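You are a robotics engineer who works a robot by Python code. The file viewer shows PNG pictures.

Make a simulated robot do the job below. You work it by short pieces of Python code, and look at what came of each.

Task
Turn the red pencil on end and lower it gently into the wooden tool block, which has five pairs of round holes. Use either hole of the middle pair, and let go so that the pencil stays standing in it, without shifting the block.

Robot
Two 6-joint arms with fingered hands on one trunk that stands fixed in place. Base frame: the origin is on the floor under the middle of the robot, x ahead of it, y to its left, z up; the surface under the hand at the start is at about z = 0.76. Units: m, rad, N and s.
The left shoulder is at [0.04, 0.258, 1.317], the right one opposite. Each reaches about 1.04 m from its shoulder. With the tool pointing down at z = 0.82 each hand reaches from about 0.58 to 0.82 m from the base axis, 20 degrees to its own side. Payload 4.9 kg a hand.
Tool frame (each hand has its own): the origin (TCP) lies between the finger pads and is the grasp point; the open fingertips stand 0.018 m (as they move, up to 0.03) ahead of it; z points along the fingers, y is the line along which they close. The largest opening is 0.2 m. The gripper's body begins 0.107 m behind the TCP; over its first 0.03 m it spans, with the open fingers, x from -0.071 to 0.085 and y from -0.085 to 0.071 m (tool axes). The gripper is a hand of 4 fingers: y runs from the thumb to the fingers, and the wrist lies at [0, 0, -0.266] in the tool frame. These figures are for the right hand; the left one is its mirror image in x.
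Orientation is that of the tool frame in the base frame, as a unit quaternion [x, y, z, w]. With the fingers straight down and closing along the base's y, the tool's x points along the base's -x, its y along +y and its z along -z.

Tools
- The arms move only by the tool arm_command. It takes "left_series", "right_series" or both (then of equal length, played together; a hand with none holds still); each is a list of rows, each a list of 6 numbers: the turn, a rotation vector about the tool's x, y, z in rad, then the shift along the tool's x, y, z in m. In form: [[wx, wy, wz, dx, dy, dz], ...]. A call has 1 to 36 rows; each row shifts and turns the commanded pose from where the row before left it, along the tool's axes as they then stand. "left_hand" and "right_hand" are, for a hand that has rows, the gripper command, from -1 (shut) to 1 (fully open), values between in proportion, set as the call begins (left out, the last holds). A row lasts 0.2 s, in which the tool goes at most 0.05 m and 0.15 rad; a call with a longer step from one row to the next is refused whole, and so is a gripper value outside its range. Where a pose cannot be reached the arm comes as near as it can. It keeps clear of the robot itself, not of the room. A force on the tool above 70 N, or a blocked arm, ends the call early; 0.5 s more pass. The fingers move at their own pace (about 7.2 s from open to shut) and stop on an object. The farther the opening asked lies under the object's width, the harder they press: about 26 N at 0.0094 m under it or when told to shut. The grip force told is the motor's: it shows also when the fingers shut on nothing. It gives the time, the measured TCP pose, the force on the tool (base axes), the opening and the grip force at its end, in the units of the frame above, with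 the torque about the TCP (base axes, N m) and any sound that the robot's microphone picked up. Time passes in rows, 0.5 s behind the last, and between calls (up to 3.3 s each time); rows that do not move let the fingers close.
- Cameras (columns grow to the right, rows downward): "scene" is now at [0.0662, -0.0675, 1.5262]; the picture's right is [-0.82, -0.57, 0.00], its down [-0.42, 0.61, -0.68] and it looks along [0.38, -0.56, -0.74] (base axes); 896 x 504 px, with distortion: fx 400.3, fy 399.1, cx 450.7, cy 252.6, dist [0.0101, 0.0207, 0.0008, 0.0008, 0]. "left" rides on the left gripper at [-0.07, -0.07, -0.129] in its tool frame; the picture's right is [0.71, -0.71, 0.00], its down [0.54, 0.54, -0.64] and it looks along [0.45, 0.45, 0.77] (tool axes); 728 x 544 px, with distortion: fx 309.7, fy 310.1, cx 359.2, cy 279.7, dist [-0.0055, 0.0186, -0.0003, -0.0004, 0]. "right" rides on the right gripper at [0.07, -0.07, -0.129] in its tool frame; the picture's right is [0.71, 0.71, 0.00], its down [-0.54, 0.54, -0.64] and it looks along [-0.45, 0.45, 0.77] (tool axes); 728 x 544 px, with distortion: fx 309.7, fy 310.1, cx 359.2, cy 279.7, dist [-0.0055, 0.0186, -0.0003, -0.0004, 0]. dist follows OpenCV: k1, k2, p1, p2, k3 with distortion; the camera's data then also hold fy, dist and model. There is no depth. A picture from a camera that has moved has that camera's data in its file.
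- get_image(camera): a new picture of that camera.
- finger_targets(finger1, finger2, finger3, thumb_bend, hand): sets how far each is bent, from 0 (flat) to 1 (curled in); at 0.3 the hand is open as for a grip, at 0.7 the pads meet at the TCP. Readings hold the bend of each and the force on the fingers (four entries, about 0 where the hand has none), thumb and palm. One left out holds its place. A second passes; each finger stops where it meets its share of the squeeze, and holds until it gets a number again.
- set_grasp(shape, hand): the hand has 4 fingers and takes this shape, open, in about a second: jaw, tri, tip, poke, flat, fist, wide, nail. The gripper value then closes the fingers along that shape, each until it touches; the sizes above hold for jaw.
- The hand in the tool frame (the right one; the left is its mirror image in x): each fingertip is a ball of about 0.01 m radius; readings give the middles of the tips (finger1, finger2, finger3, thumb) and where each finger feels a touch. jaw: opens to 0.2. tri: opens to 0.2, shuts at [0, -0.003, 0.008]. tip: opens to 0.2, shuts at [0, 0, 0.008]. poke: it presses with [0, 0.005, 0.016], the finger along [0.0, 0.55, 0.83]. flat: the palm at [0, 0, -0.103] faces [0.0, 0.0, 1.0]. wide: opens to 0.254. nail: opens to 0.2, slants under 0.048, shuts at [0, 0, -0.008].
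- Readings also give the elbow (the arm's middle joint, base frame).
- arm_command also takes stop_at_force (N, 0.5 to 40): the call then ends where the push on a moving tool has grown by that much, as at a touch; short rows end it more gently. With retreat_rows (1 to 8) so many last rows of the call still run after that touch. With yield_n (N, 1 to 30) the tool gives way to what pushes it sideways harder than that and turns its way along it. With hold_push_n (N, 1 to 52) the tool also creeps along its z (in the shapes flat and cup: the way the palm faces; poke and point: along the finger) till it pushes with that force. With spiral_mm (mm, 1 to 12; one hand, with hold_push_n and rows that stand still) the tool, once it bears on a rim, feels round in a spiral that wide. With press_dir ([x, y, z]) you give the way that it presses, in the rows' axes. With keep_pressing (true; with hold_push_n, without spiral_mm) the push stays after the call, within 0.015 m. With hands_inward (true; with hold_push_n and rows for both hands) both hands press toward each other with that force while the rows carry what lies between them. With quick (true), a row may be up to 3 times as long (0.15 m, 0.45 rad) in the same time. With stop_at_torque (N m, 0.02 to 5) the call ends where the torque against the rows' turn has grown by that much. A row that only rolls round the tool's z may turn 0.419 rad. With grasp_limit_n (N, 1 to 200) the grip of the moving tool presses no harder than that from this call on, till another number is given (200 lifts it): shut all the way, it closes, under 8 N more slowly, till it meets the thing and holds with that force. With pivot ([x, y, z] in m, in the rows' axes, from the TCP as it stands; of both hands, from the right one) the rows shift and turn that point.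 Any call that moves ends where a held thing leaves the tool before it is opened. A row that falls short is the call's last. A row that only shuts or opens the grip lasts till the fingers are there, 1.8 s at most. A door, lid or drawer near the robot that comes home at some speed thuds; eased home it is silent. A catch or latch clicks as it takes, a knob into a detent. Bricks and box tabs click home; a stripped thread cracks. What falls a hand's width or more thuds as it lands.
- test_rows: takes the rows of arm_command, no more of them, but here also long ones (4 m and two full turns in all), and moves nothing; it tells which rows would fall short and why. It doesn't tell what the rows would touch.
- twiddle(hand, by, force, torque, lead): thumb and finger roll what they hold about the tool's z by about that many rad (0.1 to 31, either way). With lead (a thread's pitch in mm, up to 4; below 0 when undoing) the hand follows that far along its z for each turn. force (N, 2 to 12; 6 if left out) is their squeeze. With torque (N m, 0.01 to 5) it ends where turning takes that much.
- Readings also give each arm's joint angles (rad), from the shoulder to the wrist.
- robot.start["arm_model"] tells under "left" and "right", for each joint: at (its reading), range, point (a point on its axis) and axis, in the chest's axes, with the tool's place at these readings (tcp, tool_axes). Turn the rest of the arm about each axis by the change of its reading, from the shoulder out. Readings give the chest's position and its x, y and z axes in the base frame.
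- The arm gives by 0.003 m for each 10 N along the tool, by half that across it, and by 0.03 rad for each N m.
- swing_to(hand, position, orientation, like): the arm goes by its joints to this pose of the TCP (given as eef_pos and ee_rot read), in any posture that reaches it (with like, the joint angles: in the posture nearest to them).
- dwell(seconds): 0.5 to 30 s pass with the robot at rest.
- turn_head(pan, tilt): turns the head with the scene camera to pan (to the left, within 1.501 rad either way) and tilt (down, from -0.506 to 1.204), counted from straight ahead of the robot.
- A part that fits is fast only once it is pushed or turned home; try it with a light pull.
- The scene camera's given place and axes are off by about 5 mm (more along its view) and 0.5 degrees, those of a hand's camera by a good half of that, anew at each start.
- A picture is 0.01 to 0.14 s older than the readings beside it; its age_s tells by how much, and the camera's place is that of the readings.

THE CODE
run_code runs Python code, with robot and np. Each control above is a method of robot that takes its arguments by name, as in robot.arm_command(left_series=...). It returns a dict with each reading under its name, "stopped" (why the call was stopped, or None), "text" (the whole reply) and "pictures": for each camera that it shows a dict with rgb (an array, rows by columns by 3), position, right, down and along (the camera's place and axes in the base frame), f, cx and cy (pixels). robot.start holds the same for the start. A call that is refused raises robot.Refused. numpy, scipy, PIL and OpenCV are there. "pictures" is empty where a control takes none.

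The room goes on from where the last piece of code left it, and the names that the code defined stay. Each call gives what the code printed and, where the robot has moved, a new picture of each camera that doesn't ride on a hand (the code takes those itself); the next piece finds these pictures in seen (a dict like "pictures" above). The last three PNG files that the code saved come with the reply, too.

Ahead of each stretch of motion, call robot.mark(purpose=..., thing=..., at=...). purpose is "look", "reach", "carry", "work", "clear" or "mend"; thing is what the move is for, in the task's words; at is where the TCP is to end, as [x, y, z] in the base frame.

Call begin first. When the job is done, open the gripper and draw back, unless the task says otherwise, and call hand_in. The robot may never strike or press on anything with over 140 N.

Request:
begin()

```text
The code runs in /workdir/runs/start0.
time_s: 0.0
left_eef_pos: [0.4441, 0.4055, 1.0766]
left_ee_rot: [0.001, 1.0, 0.0, 0.0]
left_wrist_force: [0.1, -0.5, 0.1]
left_torque: [-0.01, 0.03, 0.01]
left_width: 0.1998
left_finger_force: 0.0
left_shape: jaw
left_bend: [0.3, 0.3, 0.3, 0.3]
left_finger forces: [0.0, 0.1, 0.1, 0.1, 0.0, 0.0]
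left_fingertips: [[-0.1099, -0.0004, 0.0078], [-0.0003, 0.1096, 0.0088], [0.11, -0.0001, 0.0073], [0.0002, -0.1099, 0.0086]]
left_joint angles: [-0.236, 2.248, 0.0, 2.133, 2.377, -1.199, 2.409]
left_elbow: [0.1263, 0.5493, 1.5346]
right_eef_pos: [0.4578, -0.5231, 1.0763]
right_ee_rot: [0.255, 0.967, 0.0, 0.001]
right_wrist_force: [0.4, -0.6, -0.6]
right_torque: [-0.02, 0.02, 0.0]
right_width: 0.1998
right_finger_force: 0.0
right_shape: jaw
right_bend: [0.3, 0.3, 0.3, 0.3]
right_finger forces: [0.0, 0.0, 0.0, 0.0, 0.1, 0.0]
right_fingertips: [[0.1093, 0.0007, 0.0073], [-0.0004, 0.1088, 0.0081], [-0.1094, 0.0001, 0.0078], [0.0005, -0.1101, 0.0073]]
right_joint angles: [-0.037, 1.721, 0.0, 1.922, -2.0, 1.792, 1.876]
right_elbow: [0.0746, -0.6267, 1.3718]
chest position: [-0.0008, 0.0001, 1.3172]
chest axes: [[1.0, 0.0, 0.0], [0.0, 1.0, 0.0], [0.0, 0.0, 1.0]]
head pan, tilt: [-0.97, 0.826]
at 0 s; pictures: scene
```

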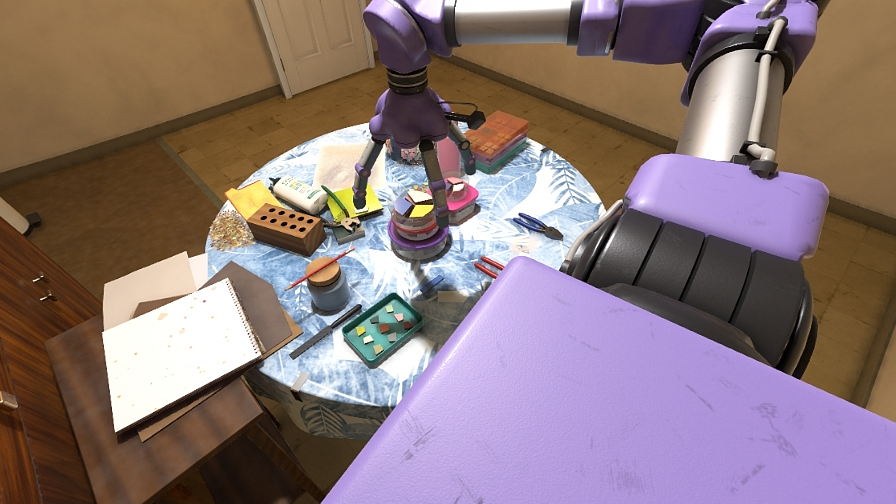

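```python
from PIL import Image
import cv2, json
print({k:v for k,v in robot.start.items() if k not in('pictures','text')})
P={}
for c in ['scene','right','left']:
    r=robot.get_image(camera=c)
    p=r['pictures'][c]; P[c]=p
    print(c,{k:v for k,v in p.items() if k!='rgb'})
im=Image.fromarray(P['scene']['rgb'])
im.crop((200,160,440,380)).resize((1200,1100),Image.BICUBIC).save('a.png')
Image.fromarray(P['right']['rgb']).resize((1456,1088),Image.BICUBIC).save('b.png')
Image.fromarray(P['left']['rgb']).save('c.png')
```

```text
{'stopped': None, 'time_s': 0.0, 'left_eef_pos': [0.4441, 0.4055, 1.0766], 'left_ee_rot': [0.001, 1.0, 0.0, 0.0], 'left_wrist_force': [0.1, -0.5, 0.1], 'left_torque': [-0.01, 0.03, 0.01], 'left_width': 0.1998, 'left_finger_force': 0.0, 'left_shape': 'jaw', 'left_bend': [0.3, 0.3, 0.3, 0.3], 'left_finger forces': [0.0, 0.1, 0.1, 0.1, 0.0, 0.0], 'left_fingertips': [[-0.1099, -0.0004, 0.0078], [-0.0003, 0.1096, 0.0088], [0.11, -0.0001, 0.0073], [0.0002, -0.1099, 0.0086]], 'left_joint angles': [-0.236, 2.248, 0.0, 2.133, 2.377, -1.199, 2.409], 'left_elbow': [0.1263, 0.5493, 1.5346], 'right_eef_pos': [0.4578, -0.5231, 1.0763], 'right_ee_rot': [0.255, 0.967, 0.0, 0.001], 'right_wrist_force': [0.4, -0.6, -0.6], 'right_torque': [-0.02, 0.02, 0.0], 'right_width': 0.1998, 'right_finger_force': 0.0, 'right_shape': 'jaw', 'right_bend': [0.3, 0.3, 0.3, 0.3], 'right_finger forces': [0.0, 0.0, 0.0, 0.0, 0.1, 0.0], 'right_fingertips': [[0.1093, 0.0007, 0.0073], [-0.0004, 0.1088, 0.0081], [-0.1094, 0.0001, 0.0078], [0.0005, -0.1101, 0.0073]], 'right_joint angles': [-0.037, 1.721, 0.0, 1.922, -2.0, 1.792, 1.876], 'right_elbow': [0.0746, -0.6267, 1.3718], 'chest position': [-0.0008, 0.0001, 1.3172], 'chest axes': [[1.0, 0.0, 0.0], [0.0, 1.0, 0.0], [0.0, 0.0, 1.0]],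 'head pan, tilt': [-0.97, 0.826], 'arm_model': {'left': {'at': [-0.23562, 2.24764, 0.0, 2.13209, 2.37696, -1.19974, 2.40855], 'range': [[-1.15192, 2.96706], [-0.40143, 2.56563], [0.0, 0.0], [0.03491, 2.51327], [-2.86234, 2.86234], [-2.86234, 2.86234], [-3.00197, 3.00197]], 'point': [[0.04, 0.1816, 0.0], [0.04, 0.2581, 0.0], [0.0564, 0.3454, 0.0682], [0.1264, 0.549, 0.2196], [0.2423, 0.5178, 0.166], [0.444, 0.4055, 0.0248], [0.444, 0.4055, -0.0302]], 'axis': [[0.0, -1.0, 0.0], [0.9724, 0.0, -0.2335], [0.0, 0.0, 0.0], [-0.182, 0.6264, -0.758], [-0.7453, 0.4149, 0.5219], [-0.6435, -0.5795, 0.5], [-0.0002, 0.0, 1.0]], 'slides': [False, False, False, False, False, False, False], 'tcp': [0.444, 0.4055, -0.2409], 'tool_axes': [[-1.0, -0.0002, -0.0002], [-0.0002, 1.0, 0.0], [0.0002, 0.0, -1.0]]}, 'right': {'at': [-0.0363, 1.72159, 0.0, 1.92161, -2.00015, 1.79176, 1.87536], 'range': [[-1.15192, 2.96706], [-0.40143, 2.56563], [0.0, 0.0], [0.03491, 2.51327], [-2.86234, 2.86234], [-2.86234, 2.86234], [-3.00197, 3.00197]], 'point': [[0.04, -0.1817, 0.0], [0.04, -0.2581, 0.0], [0.0406, -0.3688, 0.0168], [0.0748, -0.6271, 0.0548], [0.2054, -0.6142, 0.0481], [0.4588, -0.5223, 0.0249], [0.4588, -0.5223, -0.0301]], 'axis': [[0.0, -1.0, 0.0], [-0.9993, 0.0, 0.0364], [0.0, 0.0, 0.0], [0.036, 0.1502, 0.988], [0.9366, 0.3398, -0.0857], [0.1811, 0.8468, -0.5001], [0.0001, 0.0, -1.0]], 'slides': [False, False, False, False, False, False, False], 'tcp': [0.4588, -0.5223, -0.2408], 'tool_axes': [[-0.8702, 0.4928, -0.0001], [0.4927, 0.8702, 0.0], [0.0001, 0.0, -1.0]]}}}
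scene {'position': array([ 0.0662, -0.0675,  1.5262]), 'right': array([-0.8249, -0.5652,  0.    ]), 'down': array([-0.4155,  0.6064, -0.678 ]), 'along': array([ 0.3832, -0.5593, -0.7351]), 'f': 400.3, 'cx': 450.7, 'cy': 252.6, 'fy': 399.1, 'dist': array([0.0101, 0.0207, 0.0008, 0.0008, 0.    ]), 'model': 'radial', 'age_s': 0.123}
right {'position': array([ 0.3644, -0.5481,  1.2033]), 'right': array([-2.663e-01,  9.639e-01, -1.000e-04]), 'down': array([0.7378, 0.2039, 0.6435]), 'along': array([ 0.6204,  0.1713, -0.7654]), 'f': 309.7, 'cx': 359.2, 'cy': 279.7, 'fy': 310.1, 'dist': array([-0.0055,  0.0186, -0.0003, -0.0004,  0.    ]), 'model': 'radial', 'age_s': 0.111}
left {'position': array([0.5146, 0.3351, 1.2054]), 'right': array([-0.7073, -0.7069,  0.0014]), 'down': array([-0.5399,  0.5416,  0.6443]), 'along': array([-0.4562,  0.4549, -0.7647]), 'f': 309.7, 'cx': 359.2, 'cy': 279.7, 'fy': 310.1, 'dist': array([-0.0055,  0.0186, -0.0003, -0.0004,  0.    ]), 'model': 'radial', 'age_s': 0.112}
at 0 s; pictures: a.png, b.png, c.png
```

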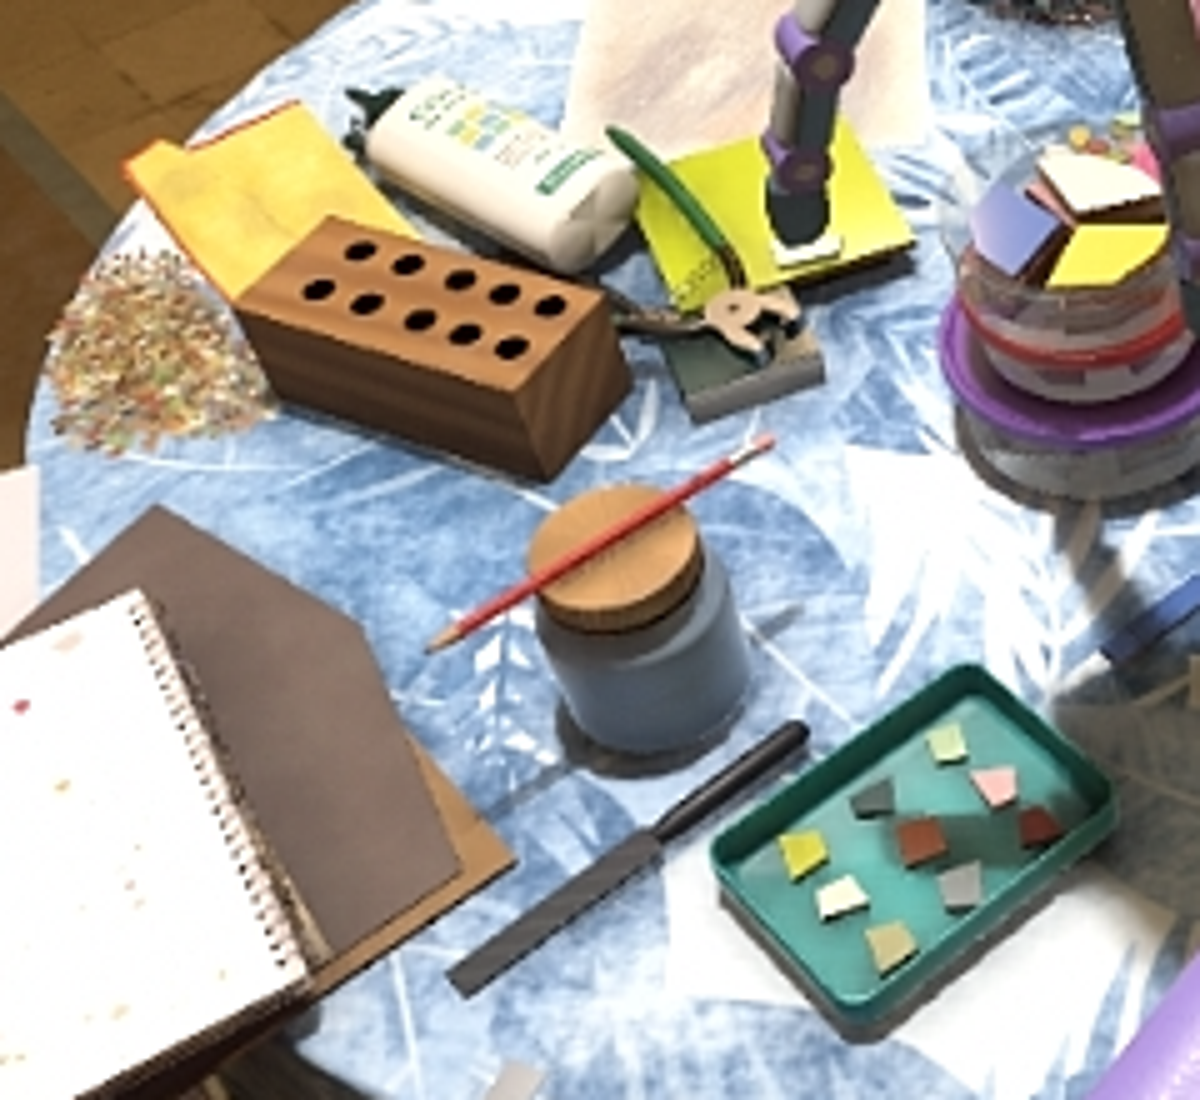

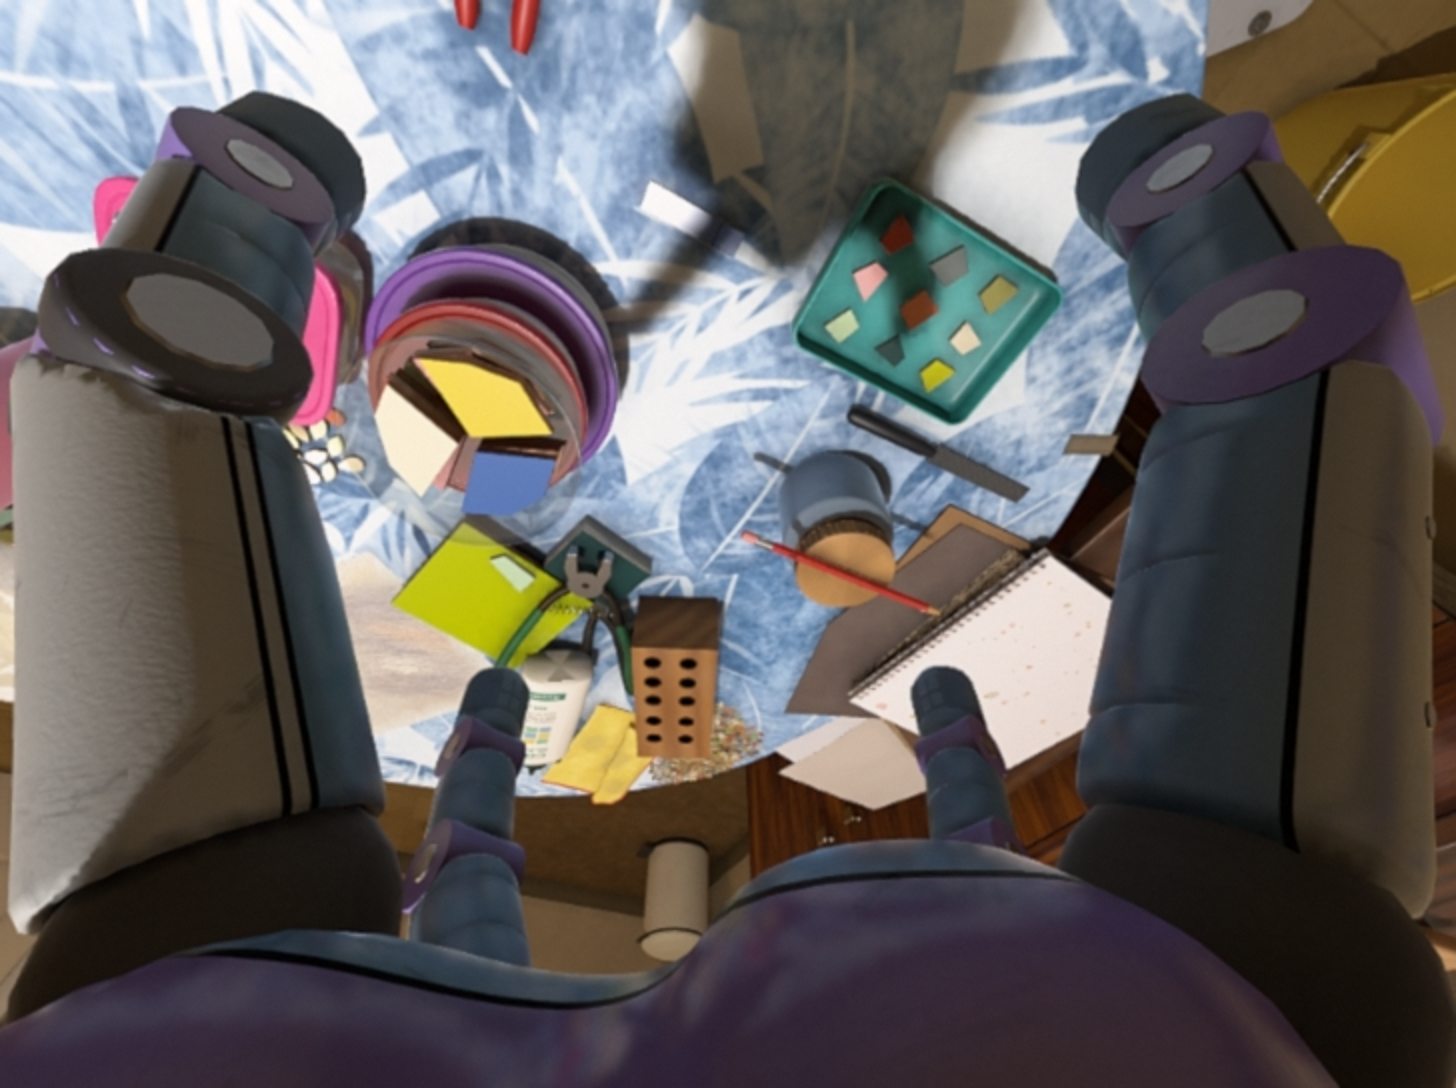

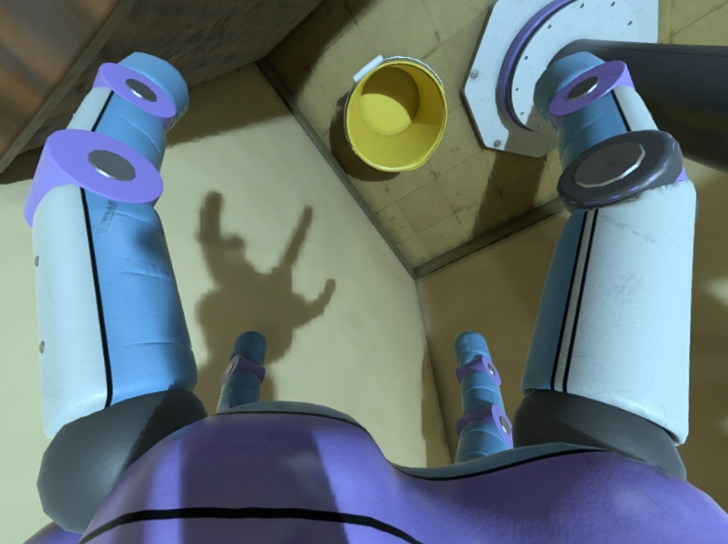

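```python
from scipy.spatial.transform import Rotation as Rot
from PIL import ImageDraw
def crop(p,box,s,name,grid=10,pts=()):
    rgb=p['rgb'] if isinstance(p,dict) else p
    im=Image.fromarray(rgb).crop(box).resize(((box[2]-box[0])*s,(box[3]-box[1])*s),Image.BICUBIC)
    d=ImageDraw.Draw(im)
    if grid:
        for x in range((box[0]//grid+1)*grid,box[2],grid):
            X=(x-box[0]+.5)*s; d.line([(X,0),(X,8)],fill=(255,255,0)); d.text((X+2,8),str(x),fill=(255,0,255))
        for y in range((box[1]//grid+1)*grid,box[3],grid):
            Y=(y-box[1]+.5)*s; d.line([(0,Y),(8,Y)],fill=(255,255,0)); d.text((10,Y-5),str(y),fill=(255,0,255))
    for (x,y) in pts:
        X=(x-box[0]+.5)*s;Y=(y-box[1]+.5)*s
        d.line([(X-5,Y),(X+5,Y)],fill=(0,255,0));d.line([(X,Y-5),(X,Y+5)],fill=(0,255,0))
    im.save(name)
def K(p): return np.array([[p['f'],0,p['cx']],[0,p['fy'],p['cy']],[0,0,1.]])
def Rc(p):
    M=np.array([p['right'],p['down'],p['along']]).T
    u,s,vt=np.linalg.svd(M); return u@vt
def ray(p,uv):
    n=cv2.undistortPoints(np.array([[uv]],float),K(p),np.array(p['dist']))[0,0]
    d=Rc(p)@np.array([n[0],n[1],1.]); return np.array(p['position']),d/np.linalg.norm(d)
def proj(p,X):
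    X=np.atleast_2d(X); c=(X-p['position'])@Rc(p)
    return cv2.projectPoints(c,np.zeros(3),np.zeros(3),K(p),np.array(p['dist']))[0][:,0]
def tri(obs):
    A=np.zeros((3,3));b=np.zeros(3)
    for p,uv in obs:
        o,d=ray(p,uv);M=np.eye(3)-np.outer(d,d);A+=M;b+=M@o
    X=np.linalg.solve(A,b)
    return X,[np.round(proj(p,X)[0]-uv,1) for p,uv in obs]
def onz(p,uv,z):
    o,d=ray(p,uv);return o+d*(z-o[2])/d[2]
def avg(c,n=6):
    ps=[robot.get_image(camera=c)['pictures'][c] for i in range(n)]
    p=dict(ps[-1]); p['rgb']=np.mean([q['rgb'].astype(float) for q in ps],0).round().astype(np.uint8); return p
S0=avg('scene');R0=avg('right')
crop(S0,(240,195,365,320),10,'a.png')
crop(R0,(305,220,480,390),7,'b.png')
np.set_printoptions(precision=4,suppress=True)
```

```text
at 0 s; pictures: a.png, b.png
```

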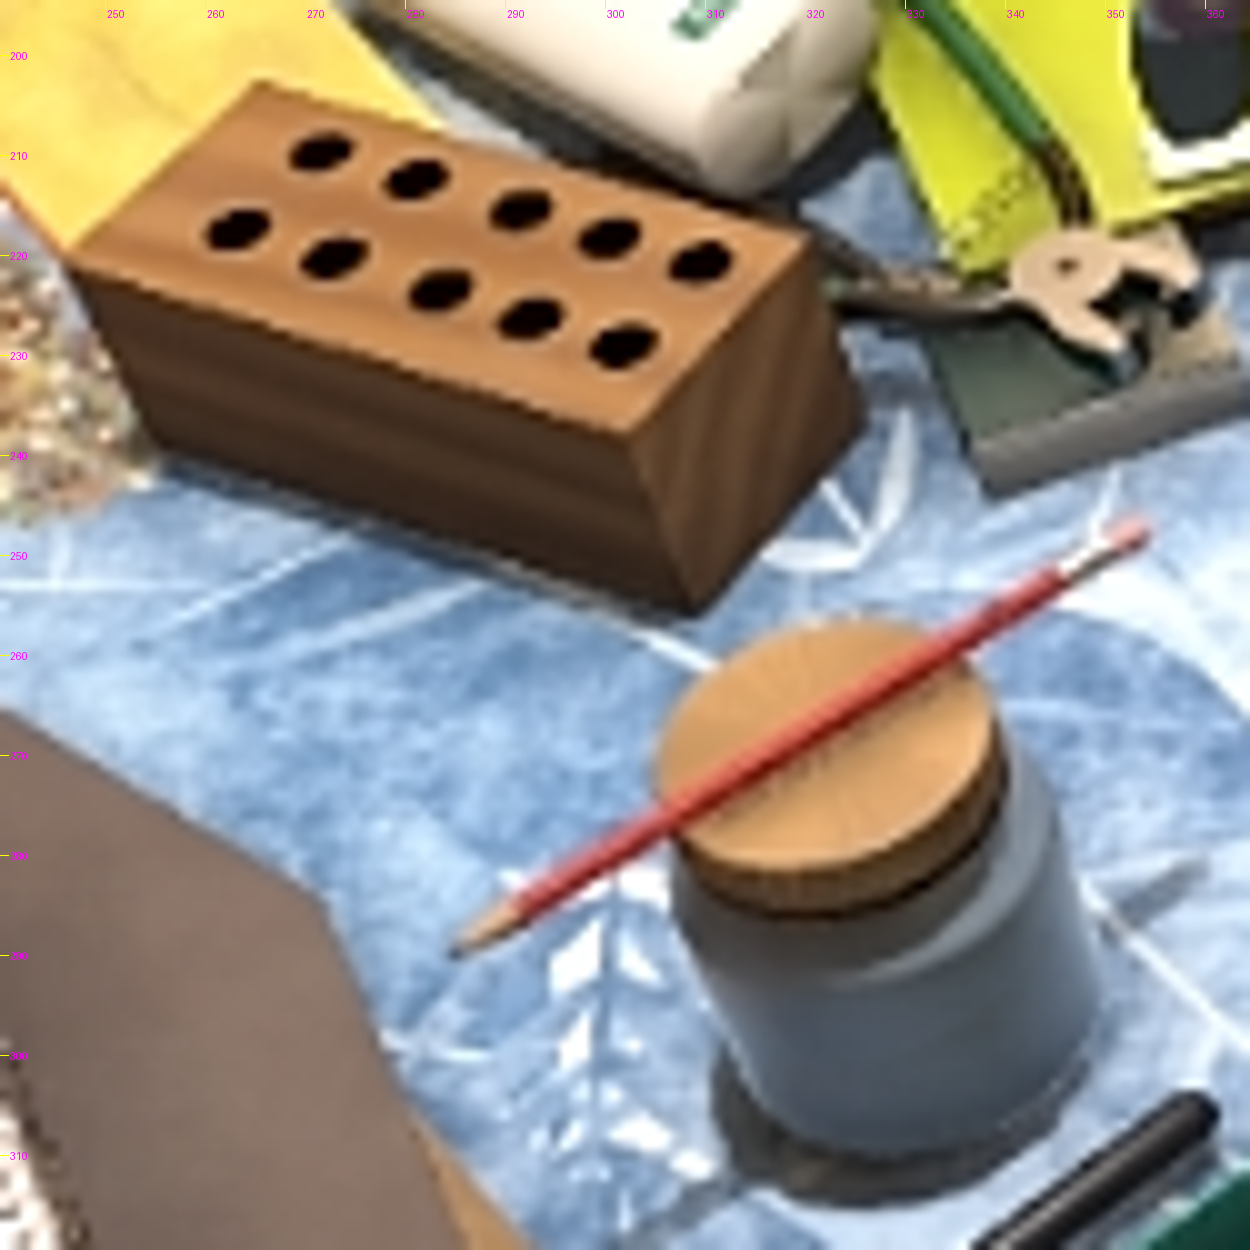

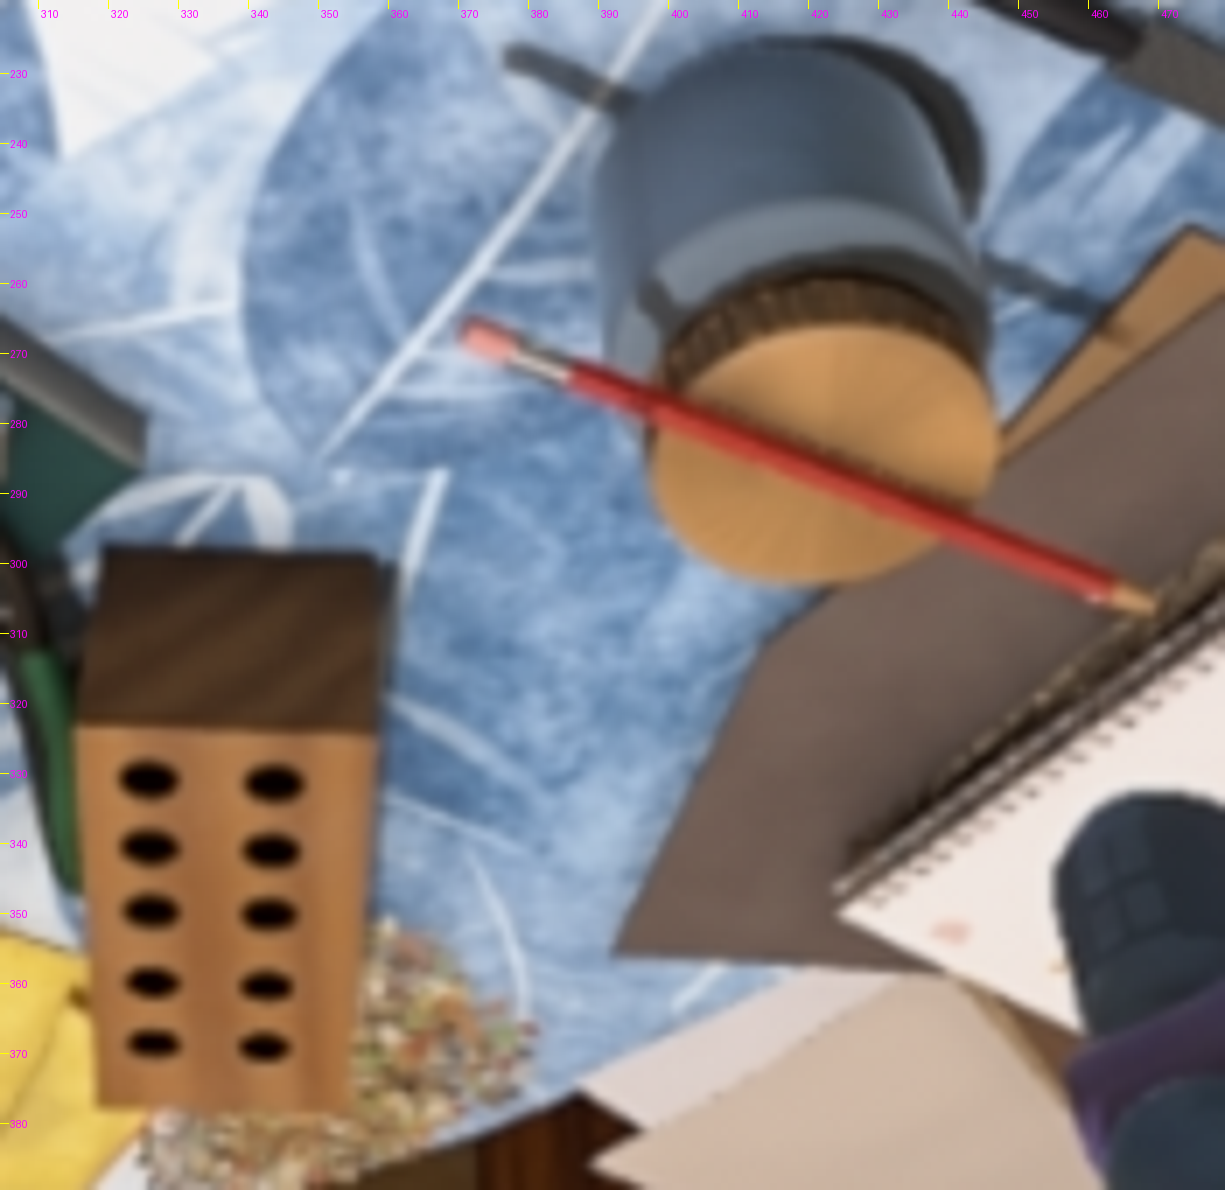

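```python
def s2(x,y): return np.array([240+x/10-.5,195+y/10-.5])
def r2(x,y): return np.array([305+x/7-.5,220+y/7-.5])
pairs={'eraser':((1148,531),(464,331)),'ferr':((1060,579),(572,375)),'cone':((516,912),(1113,592)),'tip':((448,954),(1165,612)),
'A1':((700,261),(148,780)),'A2':((609,238),(150,847)),'A3':((520,210),(151,911)),'A4':((416,179),(152,983)),'A5':((321,152),(153,1043)),
'B1':((623,346),(274,783)),'B2':((531,318),(271,850)),'B3':((440,290),(269,914)),'B4':((334,258),(266,986)),'B5':((238,230),(264,1047)),
'c1':((812,236),(75,725)),'c2':((628,435),(379,735)),'c3':((66,260),(350,1112)),'c4':((259,80),(98,1107)),
'b1':((866,417),(104,546)),'b2':((697,617),(378,553)),'lid':((826,742),(825,453))}
T={}
for k,(a,b) in pairs.items():
    X,e=tri([(S0,s2(*a)),(R0,r2(*b))]);T[k]=X;print(k,X,e)
print(np.linalg.norm(T['tip']-T['eraser']))
```

```text
eraser [ 0.6094 -0.4632  0.861 ] [array([-1.4, -1.3]), array([ 0.5, -3.2])]
ferr [ 0.613  -0.4396  0.8632] [array([-1.3, -1.3]), array([ 0.4, -2.9])]
cone [ 0.6391 -0.3064  0.8633] [array([-1.4, -1.4]), array([ 0.5, -2.6])]
tip [ 0.6429 -0.2915  0.862 ] [array([-1.4, -1.4]), array([ 0.4, -2.5])]
A1 [ 0.8001 -0.4905  0.8255] [array([-0.9, -1.4]), array([ 0.7, -2.2])]
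A2 [ 0.8279 -0.4842  0.8244] [array([-0.9, -1.5]), array([ 0.8, -2.3])]
A3 [ 0.8549 -0.4783  0.8248] [array([-0.9, -1.5]), array([ 0.8, -2.2])]
A4 [ 0.8871 -0.4713  0.825 ] [array([-0.9, -1.6]), array([ 0.8, -2.2])]
A5 [ 0.9173 -0.4648  0.8243] [array([-0.8, -1.6]), array([ 0.8, -2.2])]
B1 [ 0.7932 -0.4582  0.8247] [array([-1. , -1.4]), array([ 0.7, -2.3])]
B2 [ 0.8207 -0.4523  0.8244] [array([-0.9, -1.5]), array([ 0.7, -2.2])]
B3 [ 0.8479 -0.4463  0.8245] [array([-0.9, -1.5]), array([ 0.7, -2.1])]
B4 [ 0.8803 -0.4392  0.8246] [array([-0.9, -1.6]), array([ 0.8, -2.2])]
B5 [ 0.9101 -0.4325  0.8244] [array([-0.9, -1.7]), array([ 0.8, -2.2])]
c1 [ 0.7827 -0.5129  0.8266] [array([-0.9, -1.4]), array([ 0.7, -2.3])]
c2 [ 0.7671 -0.4368  0.8252] [array([-1.1, -1.4]), array([ 0.6, -2.3])]
c3 [ 0.9348 -0.3994  0.8258] [array([-0.9, -1.6]), array([ 0.7, -2.1])]
c4 [ 0.954  -0.4744  0.825 ] [array([-0.8, -1.6]), array([ 0.9, -2.1])]
b1 [ 0.7842 -0.5122  0.7589] [array([-0.9, -1.1]), array([ 0.5, -1.9])]
b2 [ 0.7688 -0.437   0.756 ] [array([-1. , -1.2]), array([ 0.4, -2. ])]
lid [ 0.6253 -0.3789  0.8561] [array([-1.1, -1. ]), array([ 0.3, -2.1])]
0.17494707793526912
at 0 s; pictures: none, as the robot has not moved
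```

```python
crop(S0,(370,165,490,275),10,'a.png')
crop(R0,(170,100,330,270),7,'b.png')
AM=robot.start['arm_model']['right']; CH=np.array([0,0,1.3172])
def fk(q,pts=False):
    R=np.eye(3);t=np.zeros(3);J=[]
    for i in range(7):
        p=np.array(AM['point'][i]);a=np.array(AM['axis'][i])
        J.append(R@p+t+CH)
        if np.linalg.norm(a)<.5: continue
        Ri=Rot.from_rotvec(a/np.linalg.norm(a)*(q[i]-AM['at'][i])).as_matrix()
        t=t+R@(p-Ri@p);R=R@Ri
    Rt=R@Rot.from_matrix(np.array(AM['tool_axes']).T).as_matrix();pt=R@np.array(AM['tcp'])+t+CH
    return (pt,Rt,np.array(J)) if pts else (pt,Rt)
from scipy.optimize import least_squares
IDX=[0,1,3,4,5,6];RG=np.array(AM['range'])[IDX]
def ik(p,R,q0):
    def f(x):
        q=np.zeros(7);q[IDX]=x;a,b=fk(q)
        return np.r_[a-p,0.3*Rot.from_matrix(b@R.T).as_rotvec()]
    s=least_squares(f,np.clip(np.array(q0)[IDX],RG[:,0]+1e-4,RG[:,1]-1e-4),bounds=(RG[:,0],RG[:,1]))
    q=np.zeros(7);q[IDX]=s.x;return q,np.linalg.norm(s.fun)
u=T['tip']-T['eraser'];u[2]=0;u/=np.linalg.norm(u);Z=np.array([0,0,1.])
def Rpick(a,u):
    z=-np.cos(a)*Z+np.sin(a)*u;x=np.cos(a)*u+np.sin(a)*Z;return np.array([x,np.cross(z,x),z]).T
def Rplace(a,hd):
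    h=np.array([np.cos(hd),np.sin(hd),0]);z=-np.sin(a)*Z+np.cos(a)*h;x=-np.cos(a)*Z-np.sin(a)*h;return np.array([x,np.cross(z,x),z]).T
q0=np.array(AM['at'])
for a in (25,35,45):
    a=np.radians(a)
    q,e=ik(T['eraser']+u*.033,Rpick(a,u),q0);print('pick',q,round(e,4),fk(q,1)[2][[3,5]].ravel())
    for hd in (-60,-40,-20,0,20):
        q2,e=ik(np.array([.85,-.446,.915]),Rplace(a,np.radians(hd)),q);q3,e3=ik(np.array([.85,-.446,1.0]),Rplace(a,np.radians(hd)),q2);print('  place',hd,q2,round(e,4),q3,round(e3,4),fk(q2,1)[2][[3,5]].ravel())
```

```text
pick [ 0.4246  0.5966  0.      1.299  -2.8623  2.1189  2.5339] 0.0084 [ 0.197  -0.4678  1.0493  0.5854 -0.5455  1.0993]
  place -60 [ 1.1567 -0.0346  0.      0.0349 -0.9688 -1.2061  0.515 ] 0.019 [ 1.2689 -0.0431  0.      0.0349 -0.8626 -1.3164  0.4294] 0.0415 [ 0.3947 -0.2452  1.1971  0.7519 -0.2314  1.0195]
  place -40 [ 0.5085  0.3435  0.      1.0164 -2.8623  0.4202  1.5955] 0.1656 [ 0.4807  0.4375  0.      1.2544 -2.8623  0.663   1.5827] 0.1772 [ 0.2397 -0.3837  1.0262  0.6289 -0.4637  0.9873]
  place -20 [ 0.4424  0.3463  0.      1.1606 -2.8623  0.5153  1.438 ] 0.078 [ 0.4526  0.4254  0.      1.3348 -2.8623  0.721   1.4255] 0.0891 [ 0.2199 -0.3847  1.0139  0.6138 -0.4488  1.0041]
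  place 0 [ 0.4265  0.3599  0.      1.2396 -2.7829  0.652   1.1863] 0.0 [ 0.4607  0.4126  0.      1.3886 -2.8623  0.8507  1.2282] 0.0032 [ 0.2143 -0.3895  1.0127  0.6092 -0.446   1.0273]
  place 20 [ 0.5361  0.4587  0.      1.0165 -2.1295  0.8527  0.3775] 0.0 [ 0.5508  0.5128  0.      1.1916 -2.2826  0.9727  0.572 ] 0.0 [ 0.2391 -0.4233  1.0462  0.6237 -0.5284  1.0273]
pick [ 0.4516  0.6183  0.      1.1772 -2.6815  2.085   2.4762] 0.0 [ 0.2022 -0.4744  1.0578  0.5865 -0.5804  1.0787]
  place -60 [ 0.649   0.3724  0.      0.8574 -2.8623  0.6536  1.7529] 0.2427 [ 0.5184  0.5165  0.      1.2634 -2.8623  0.9687  1.7921] 0.2542 [ 0.2762 -0.3939  1.06    0.6593 -0.4976  1.0173]
  place -40 [ 0.5371  0.3806  0.      1.0568 -2.8623  0.6968  1.5704] 0.1645 [ 0.5116  0.4785  0.      1.2861 -2.8623  0.9225  1.5768] 0.1755 [ 0.2454 -0.3967  1.0362  0.6357 -0.48    1.0265]
  place -20 [ 0.4989  0.3761  0.      1.1553 -2.8623  0.7681  1.3666] 0.0854 [ 0.5123  0.4542  0.      1.3212 -2.8623  0.9617  1.363 ] 0.0963 [ 0.2348 -0.3952  1.028   0.6276 -0.4652  1.0402]
  place 0 [ 0.5096  0.3704  0.      1.2034 -2.8623  0.9078  1.1184] 0.0091 [ 0.5503  0.4331  0.      1.3262 -2.8623  1.0832  1.1074] 0.0204 [ 0.2383 -0.3932  1.0294  0.631  -0.456   1.0637]
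  place 20 [ 0.609   0.4442  0.      1.0165 -2.4469  1.0436  0.5169] 0.0 [ 0.644   0.4871  0.      1.1646 -2.5556  1.2043  0.6194] 0.0 [ 0.2597 -0.4185  1.0595  0.6455 -0.5204  1.0674]
pick [ 0.4673  0.637   0.      1.0475 -2.4891  2.0556  2.3943] 0.0 [ 0.2044 -0.4801  1.0641  0.5797 -0.6152  1.0489]
  place -60 [ 0.6574  0.4071  0.      0.9147 -2.8623  0.9136  1.7705] 0.2303 [ 0.5423  0.5434  0.      1.2846 -2.8623  1.1803  1.8271] 0.2415 [ 0.2754 -0.4058  1.0659  0.6598 -0.5122  1.0511]
  place -40 [ 0.591   0.4049  0.      1.0406 -2.8623  0.9265  1.5413] 0.1627 [ 0.5587  0.5011  0.      1.2742 -2.8623  1.1344  1.5616] 0.1739 [ 0.2583 -0.4051  1.0506  0.6471 -0.4955  1.0574]
  place -20 [ 0.5756  0.3962  0.      1.1008 -2.8623  0.9842  1.2926] 0.0944 [ 0.5827  0.4717  0.      1.2714 -2.8623  1.1664  1.2972] 0.106 [ 0.2549 -0.4021  1.0462  0.6451 -0.4829  1.0692]
  place 0 [ 0.6092  0.3872  0.      1.1037 -2.8623  1.1058  0.9996] 0.03 [ 0.6419  0.4478  0.      1.2327 -2.8623  1.2731  0.9941] 0.0424 [ 0.2646 -0.399   1.0525  0.6542 -0.4777  1.0891]
  place 20 [ 0.7128  0.4124  0.      0.957  -2.7124  1.2471  0.5484] 0.0 [ 0.7608  0.4438  0.      1.0868 -2.8057  1.432   0.5884] 0.0 [ 0.2884 -0.4077  1.0799  0.6735 -0.5103  1.1029]
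at 0 s; pictures: a.png, b.png
```

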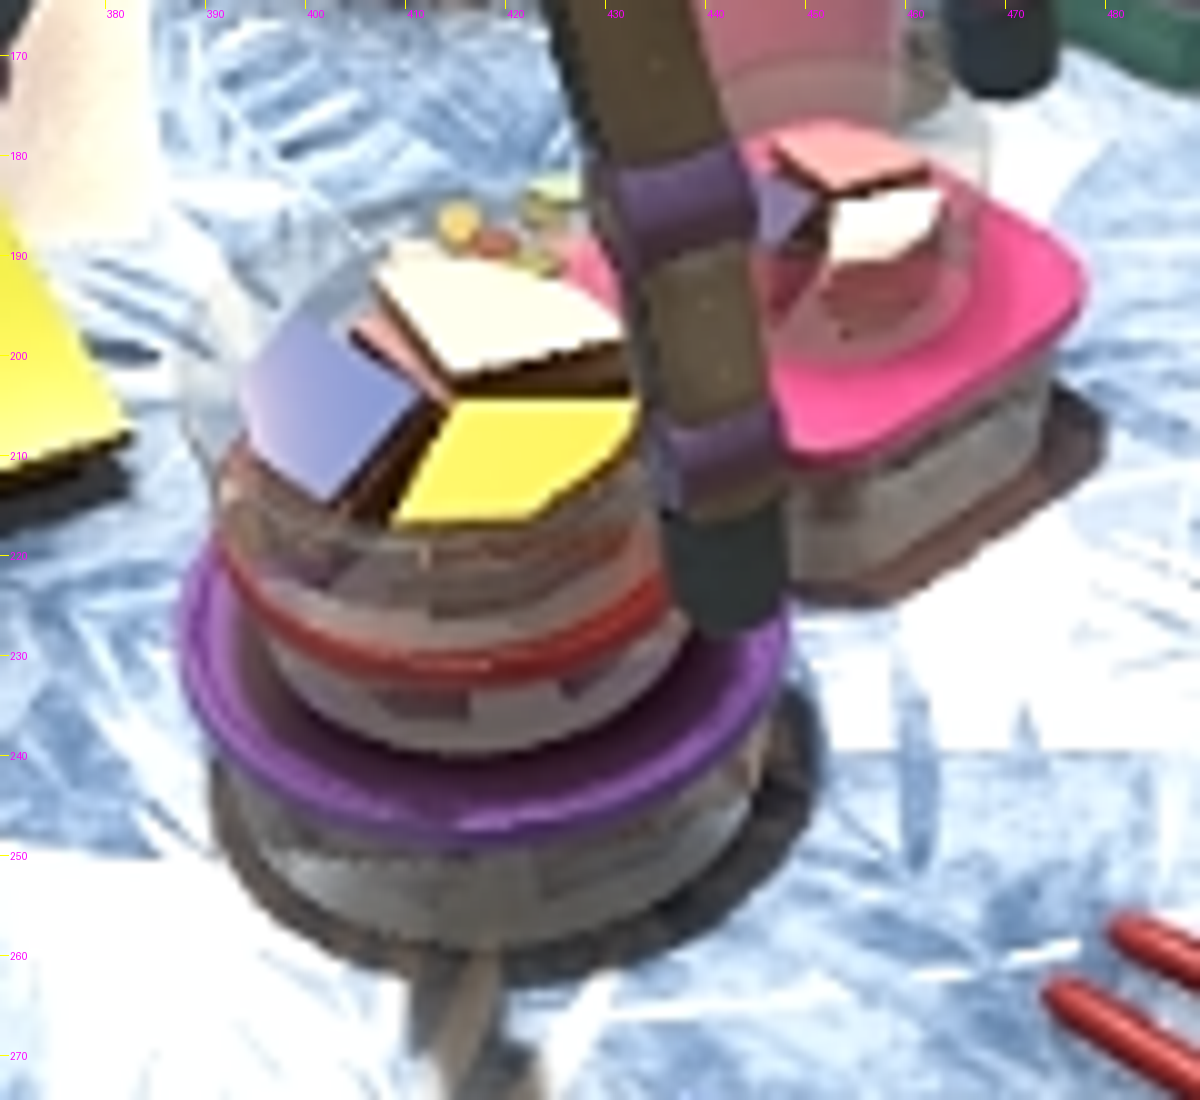

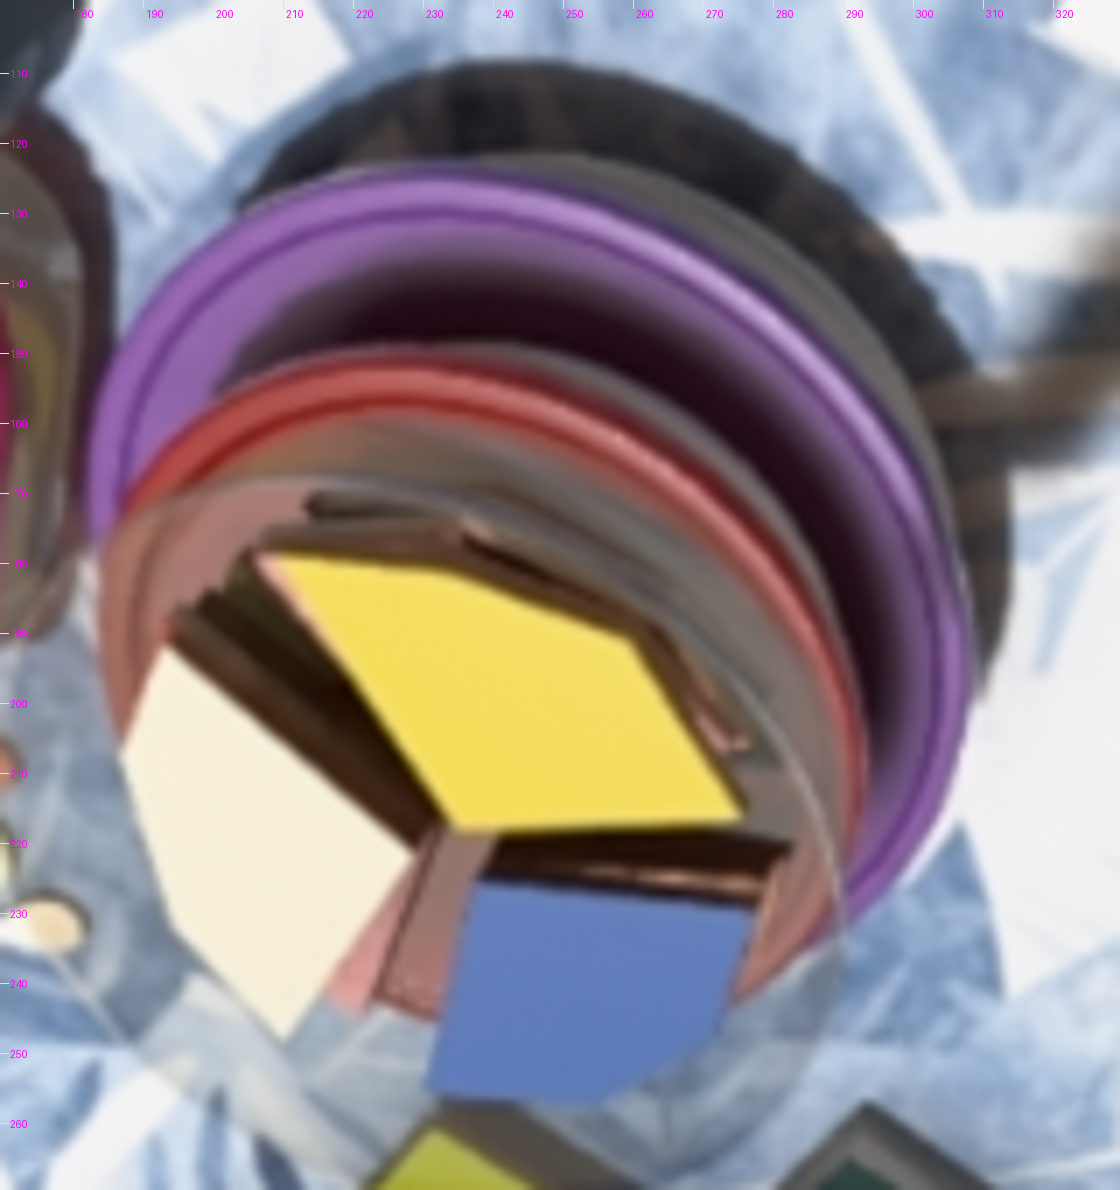

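```python
def s3(x,y): return np.array([370+x/10-.5,165+y/10-.5])
def r3(x,y): return np.array([170+x/7-.5,100+y/7-.5])
for k,(a,b) in {'y1':((455,400),(452,832)),'y2':((393,524),(745,818)),'w1':((453,375),(414,853)),'w2':((372,268),(284,1042)),'b1':((420,392),(478,880)),'b2':((328,502),(757,910))}.items():
    print(k,*tri([(S0,s3(*a)),(R0,r3(*b))]))
def circ(pts):
    A=np.c_[2*pts[:,:2],np.ones(len(pts))];b=(pts[:,:2]**2).sum(1);s=np.linalg.lstsq(A,b,rcond=None)[0];r=np.sqrt(s[2]+s[0]**2+s[1]**2);return s[:2],round(r,4)
for z in (.86,.87,.88,.89,.90):
    print(z,circ(np.array([onz(R0,r3(*a),z) for a in [(120,515),(330,475),(700,660),(810,810),(845,950),(800,1100),(130,1040),(330,1165)]])),circ(np.array([onz(S0,s3(*a),z) for a in [(175,370),(215,480),(425,562),(600,520),(230,255)]])))
for z in (.79,.80,.81):
    print(z,circ(np.array([onz(R0,r3(*a),z) for a in [(88,460),(200,250),(430,168),(750,290),(930,520),(970,690),(880,890)]])),circ(np.array([onz(S0,s3(*a),z) for a in [(180,630),(260,765),(480,835),(700,770),(788,630)]])))
rng=np.random.default_rng(0)
def allik(p,R):
    out=[]
    for i in range(14):
        q=np.zeros(7);q[IDX]=rng.uniform(RG[:,0],RG[:,1]);q[[0,1,3]]=[.5,.6,1.2] if i%3 else q[[0,1,3]]
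        q,e=ik(p,R,q)
        if e<1e-4 and not any(np.abs(q-o).max()<.01 for o in out): out.append(q)
    return out
np.set_printoptions(precision=2)
for a in (30,45):
  a=np.radians(a)
  for flip in (0,1):
    F=Rot.from_rotvec([0,0,np.pi*flip]).as_matrix()
    print('a',round(a,2),'flip',flip)
    print(' pick eraser',*allik(T['eraser']+u*.033,Rpick(a,u)@F))
    print(' pick tip',*allik(T['tip']-u*.033,Rpick(a,-u)@F))
    for hd in (-50,-25,0,25,45):
        print('   place',hd,*allik(np.array([.85,-.446,.95]),Rplace(a,np.radians(hd))@F))
np.set_printoptions(precision=4)
```

```text
y1 [ 0.5688 -0.6407  0.8837] [array([-1.1, -0.8]), array([-0., -3.])]
y2 [ 0.5515 -0.5943  0.8863] [array([-1.3, -0.9]), array([-0. , -3.3])]
w1 [ 0.5731 -0.6459  0.886 ] [array([-1. , -0.8]), array([-0. , -2.9])]
w2 [ 0.6148 -0.6662  0.8885] [array([-1.1, -1.1]), array([ 0.5, -3.2])]
b1 [ 0.575  -0.6354  0.887 ] [array([-1. , -0.8]), array([ 0. , -2.8])]
b2 [ 0.5673 -0.5902  0.8882] [array([-1.1, -0.9]), array([ 0.1, -2.9])]
0.86 (array([ 0.6011, -0.6512]), np.float64(0.0739)) (array([ 0.5924, -0.6739]), np.float64(0.0745))
0.87 (array([ 0.5942, -0.6482]), np.float64(0.0717)) (array([ 0.5845, -0.6648]), np.float64(0.0734))
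0.88 (array([ 0.5873, -0.6452]), np.float64(0.0696)) (array([ 0.5766, -0.6557]), np.float64(0.0722))
0.89 (array([ 0.5804, -0.6422]), np.float64(0.0674)) (array([ 0.5687, -0.6466]), np.float64(0.0711))
0.9 (array([ 0.5735, -0.6392]), np.float64(0.0653)) (array([ 0.5608, -0.6375]), np.float64(0.07))
0.79 (array([ 0.5831, -0.6513]), np.float64(0.0845)) (array([ 0.576, -0.659]), np.float64(0.0809))
0.8 (array([ 0.5778, -0.6488]), np.float64(0.0824)) (array([ 0.5691, -0.651 ]), np.float64(0.0798))
0.81 (array([ 0.5725, -0.6463]), np.float64(0.0804)) (array([ 0.5622, -0.643 ]), np.float64(0.0787))
a 0.52 flip 0
 pick eraser [ 0.45  0.6   0.    1.23 -2.8   2.12  2.5 ] [ 0.45  0.6   0.    1.23  1.8  -2.12  0.81]
 pick tip [ 0.58 -0.12  0.    1.25  1.55  2.45 -0.87] [ 0.58 -0.12  0.    1.25  0.3  -2.45 -2.12]
   place -50 [ 0.7   0.02  0.    1.04 -0.48 -1.26 -0.2 ] [0.7  0.02 0.   1.04 1.96 1.26 2.24]
   place -25 [ 0.51  0.18  0.    1.31 -0.01 -1.01 -0.8 ] [0.51 0.18 0.   1.31 2.59 1.01 1.8 ]
   place 0 [ 0.48  0.38  0.    1.3   0.7  -0.88 -1.48]
   place 25 [ 0.62  0.49  0.    1.02 -2.27  1.07  0.36] [ 0.62  0.49  0.    1.02  1.45 -1.07 -2.2 ]
   place 45 [ 1.06  0.48  0.    0.28 -2.25  1.43 -0.4 ] [ 1.06  0.48  0.    0.29  1.71 -1.43 -2.73]
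a 0.52 flip 1
 pick eraser [ 0.45  0.6   0.    1.23 -2.8   2.12 -0.65] [ 0.45  0.6   0.    1.23  1.8  -2.12 -2.33]
 pick tip [ 0.58 -0.12  0.    1.25  0.3  -2.45  1.02] [ 0.58 -0.12  0.    1.25  1.55  2.45  2.27]
   place -50 [ 0.7   0.02  0.    1.04 -0.48 -1.26  2.94] [ 0.7   0.02  0.    1.04  1.96  1.26 -0.9 ]
   place -25 [ 0.51  0.18  0.    1.31 -0.01 -1.01  2.34] [ 0.51  0.18  0.    1.31  2.59  1.01 -1.34]
   place 0 [ 0.48  0.38  0.    1.3   0.7  -0.88  1.66]
   place 25 [ 0.62  0.49  0.    1.02 -2.27  1.07 -2.78] [ 0.62  0.49  0.    1.02  1.45 -1.07  0.94]
   place 45 [ 1.06  0.48  0.    0.28  1.71 -1.43  0.42] [ 1.06  0.48  0.    0.28 -2.25  1.43  2.74] [ 1.19  0.47  0.    0.05  1.68 -1.4   0.29]
a 0.79 flip 0
 pick eraser [ 0.47  0.64  0.    1.05  2.04 -2.06  0.64] [ 0.47  0.64  0.    1.05 -2.49  2.06  2.39]
 pick tip [ 0.61 -0.2   0.    1.07 -0.07 -2.36 -2.14] [ 0.61 -0.2   0.    1.07  1.31  2.36 -0.76]
   place -50 [ 0.82  0.07  0.    0.96 -0.11 -1.48 -0.28] [0.82 0.07 0.   0.96 2.18 1.48 2.01]
   place -25 [ 0.67  0.2   0.    1.2   0.26 -1.34 -0.81] [0.67 0.2  0.   1.2  2.65 1.34 1.57]
   place 0 [ 0.64  0.35  0.    1.2   0.75 -1.27 -1.36]
   place 25 [ 0.77  0.44  0.    0.95 -2.69  1.36  0.43] [ 0.77  0.44  0.    0.95  1.21 -1.36 -1.94]
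   place 45 [ 1.11  0.44  0.    0.36 -2.62  1.5  -0.21] [ 1.11  0.44  0.    0.36  1.39 -1.5  -2.48]
a 0.79 flip 1
 pick eraser [ 0.47  0.64  0.    1.05 -2.49  2.06 -0.75] [ 0.47  0.64  0.    1.05  2.04 -2.06 -2.5 ]
 pick tip [ 0.61 -0.2   0.    1.07 -0.07 -2.36  1.01] [ 0.61 -0.2   0.    1.07  1.31  2.36  2.38]
   place -50 [ 0.82  0.07  0.    0.96  2.18  1.48 -1.13] [ 0.82  0.07  0.    0.96 -0.11 -1.48  2.87]
   place -25 [ 0.67  0.2   0.    1.2   0.26 -1.34  2.33] [ 0.67  0.2   0.    1.2   2.65  1.34 -1.57]
   place 0 [ 0.64  0.35  0.    1.2   0.75 -1.27  1.78]
   place 25 [ 0.77  0.44  0.    0.95  1.21 -1.36  1.2 ] [ 0.77  0.44  0.    0.95 -2.69  1.36 -2.71]
   place 45 [ 1.11  0.44  0.    0.36  1.39 -1.5   0.66] [ 1.11  0.44  0.    0.36 -2.62  1.5   2.93]
at 0 s; pictures: none, as the robot has not moved
```

```python
from scipy.spatial.transform import Slerp
def pose(r): return np.array(r['right_eef_pos']),Rot.from_quat(r['right_ee_rot']).as_matrix()
def rows(p0,R0_,poses):
    out=[];p,R=p0,R0_
    for p1,R1 in poses:
        out.append([float(v) for v in np.r_[Rot.from_matrix(R.T@R1).as_rotvec(),R.T@(p1-p)]]);p,R=p1,R1
    return out
def ease(t): t=np.clip(t,0,1);return t*t*(3-2*t)
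def bez(ps,t):
    ps=[np.array(p) for p in ps]
    while len(ps)>1: ps=[a*(1-t)+b*t for a,b in zip(ps,ps[1:])]
    return ps[0]
def slerp(Ra,Rb,t): return Ra@Rot.from_rotvec(t*Rot.from_matrix(Ra.T@Rb).as_rotvec()).as_matrix()
def show(r):
    for k,v in r.items():
        if k.startswith('right') or k in('stopped','time_s') or 'sound' in k: print(k,v)
A=np.radians(35);Rg=Rpick(A,u)
G=T['eraser']+u*.034;G[2]=.862
pg=G-Rg[:,2]*.009;pre=pg-Rg[:,2]*.075
p0,Rs=pose(robot.start)
N=20
path=[(bez([p0,pre-Rg[:,2]*.07,pre],ease(i/N)),slerp(Rs,Rg,ease(i/N))) for i in range(1,N+1)]
q=q0
for i,(p,R) in enumerate(path):
    q,e=ik(p,R,q);rr=max(.06,.11-.014*.2*(i+1))
    tips=np.array([p+R@np.array(v) for v in([rr,0,.02],[0,rr,.02],[-rr,0,.02],[0,-rr,.02])])
    print(p,q.round(2),round(e,4),tips[tips[:,2].argmin()])
rw=rows(p0,Rs,path)
print(robot.test_rows(right_series=rw)['text'])
crop(S0,(340,60,500,240),6,'a.png')
```

```text
[ 0.4598 -0.523   1.075 ] [-0.05  1.73  0.    1.92 -1.98  1.77  1.89] 0.0 [ 0.4062 -0.6157  1.0547]
[ 0.4656 -0.5227  1.0714] [-0.13  1.85  0.    1.89 -1.82  1.63  1.94] 0.0 [ 0.5545 -0.5769  1.05  ]
[ 0.4745 -0.5222  1.0657] [-0.22  1.95  0.    1.85 -1.65  1.49  1.99] 0.0 [ 0.5586 -0.5778  1.0426]
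[ 0.4857 -0.5214  1.0583] [-0.31  2.05  0.    1.8  -1.49  1.38  2.01] 0.0 [ 0.5644 -0.579   1.0329]
[ 0.4987 -0.5202  1.0495] [-0.41  2.13  0.    1.74 -1.33  1.3   2.02] 0.0 [ 0.571  -0.5801  1.0214]
[ 0.5126 -0.5187  1.0397] [-0.5   2.2   0.    1.67 -1.17  1.24  2.02] 0.0 [ 0.578  -0.5806  1.0085]
[ 0.5267 -0.5168  1.0291] [-0.58  2.26  0.    1.6  -1.02  1.2   2.01] 0.0 [ 0.5847 -0.5803  0.9948]
[ 0.5406 -0.5144  1.0181] [-0.67  2.31  0.    1.52 -0.87  1.19  2.  ] 0.0 [ 0.5908 -0.5788  0.9806]
[ 0.5537 -0.5116  1.0069] [-0.74  2.34  0.    1.45 -0.74  1.19  1.99] 0.0 [ 0.5958 -0.5761  0.9663]
[ 0.5656 -0.5083  0.9959] [-0.81  2.37  0.    1.39 -0.63  1.2   1.99] 0.0 [ 0.5997 -0.5721  0.9524]
[ 0.576  -0.5047  0.9851] [-0.88  2.39  0.    1.33 -0.52  1.21  2.  ] 0.0 [ 0.6024 -0.5668  0.9392]
[ 0.5847 -0.5008  0.975 ] [-0.93  2.4   0.    1.28 -0.43  1.22  2.02] 0.0 [ 0.604  -0.5604  0.9269]
[ 0.5917 -0.4967  0.9656] [-0.98  2.41  0.    1.25 -0.35  1.23  2.04] 0.0 [ 0.6045 -0.5532  0.9159]
[ 0.5971 -0.4926  0.957 ] [-1.02  2.41  0.    1.22 -0.27  1.23  2.07] 0.0 [ 0.6043 -0.5454  0.9063]
[ 0.601  -0.4886  0.9495] [-1.05  2.41  0.    1.21 -0.21  1.23  2.1 ] 0.0 [ 0.6035 -0.5375  0.8983]
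[ 0.6036 -0.4849  0.9431] [-1.07  2.41  0.    1.2  -0.16  1.23  2.12] 0.0 [ 0.6025 -0.5299  0.8918]
[ 0.6052 -0.4818  0.9379] [-1.09  2.41  0.    1.2  -0.11  1.22  2.15] 0.0 [ 0.6014 -0.5229  0.8871]
[ 0.6061 -0.4793  0.934 ] [-1.1   2.41  0.    1.2  -0.08  1.21  2.17] 0.0 [ 0.6005 -0.5173  0.8838]
[ 0.6065 -0.4777  0.9316] [-1.1   2.4   0.    1.2  -0.06  1.2   2.18] 0.0 [ 0.5997 -0.5149  0.881 ]
[ 0.6066 -0.4771  0.9308] [-1.11  2.4   0.    1.2  -0.05  1.2   2.18] 0.0 [ 0.5994 -0.5141  0.88  ]
every row is in reach
right fingertips at the last pose, as now bent (base frame): [[0.625, -0.384, 0.986], [0.715, -0.493, 0.923], [0.591, -0.559, 0.861], [0.5, -0.451, 0.924]]
at 0 s; pictures: scene, a.png
```

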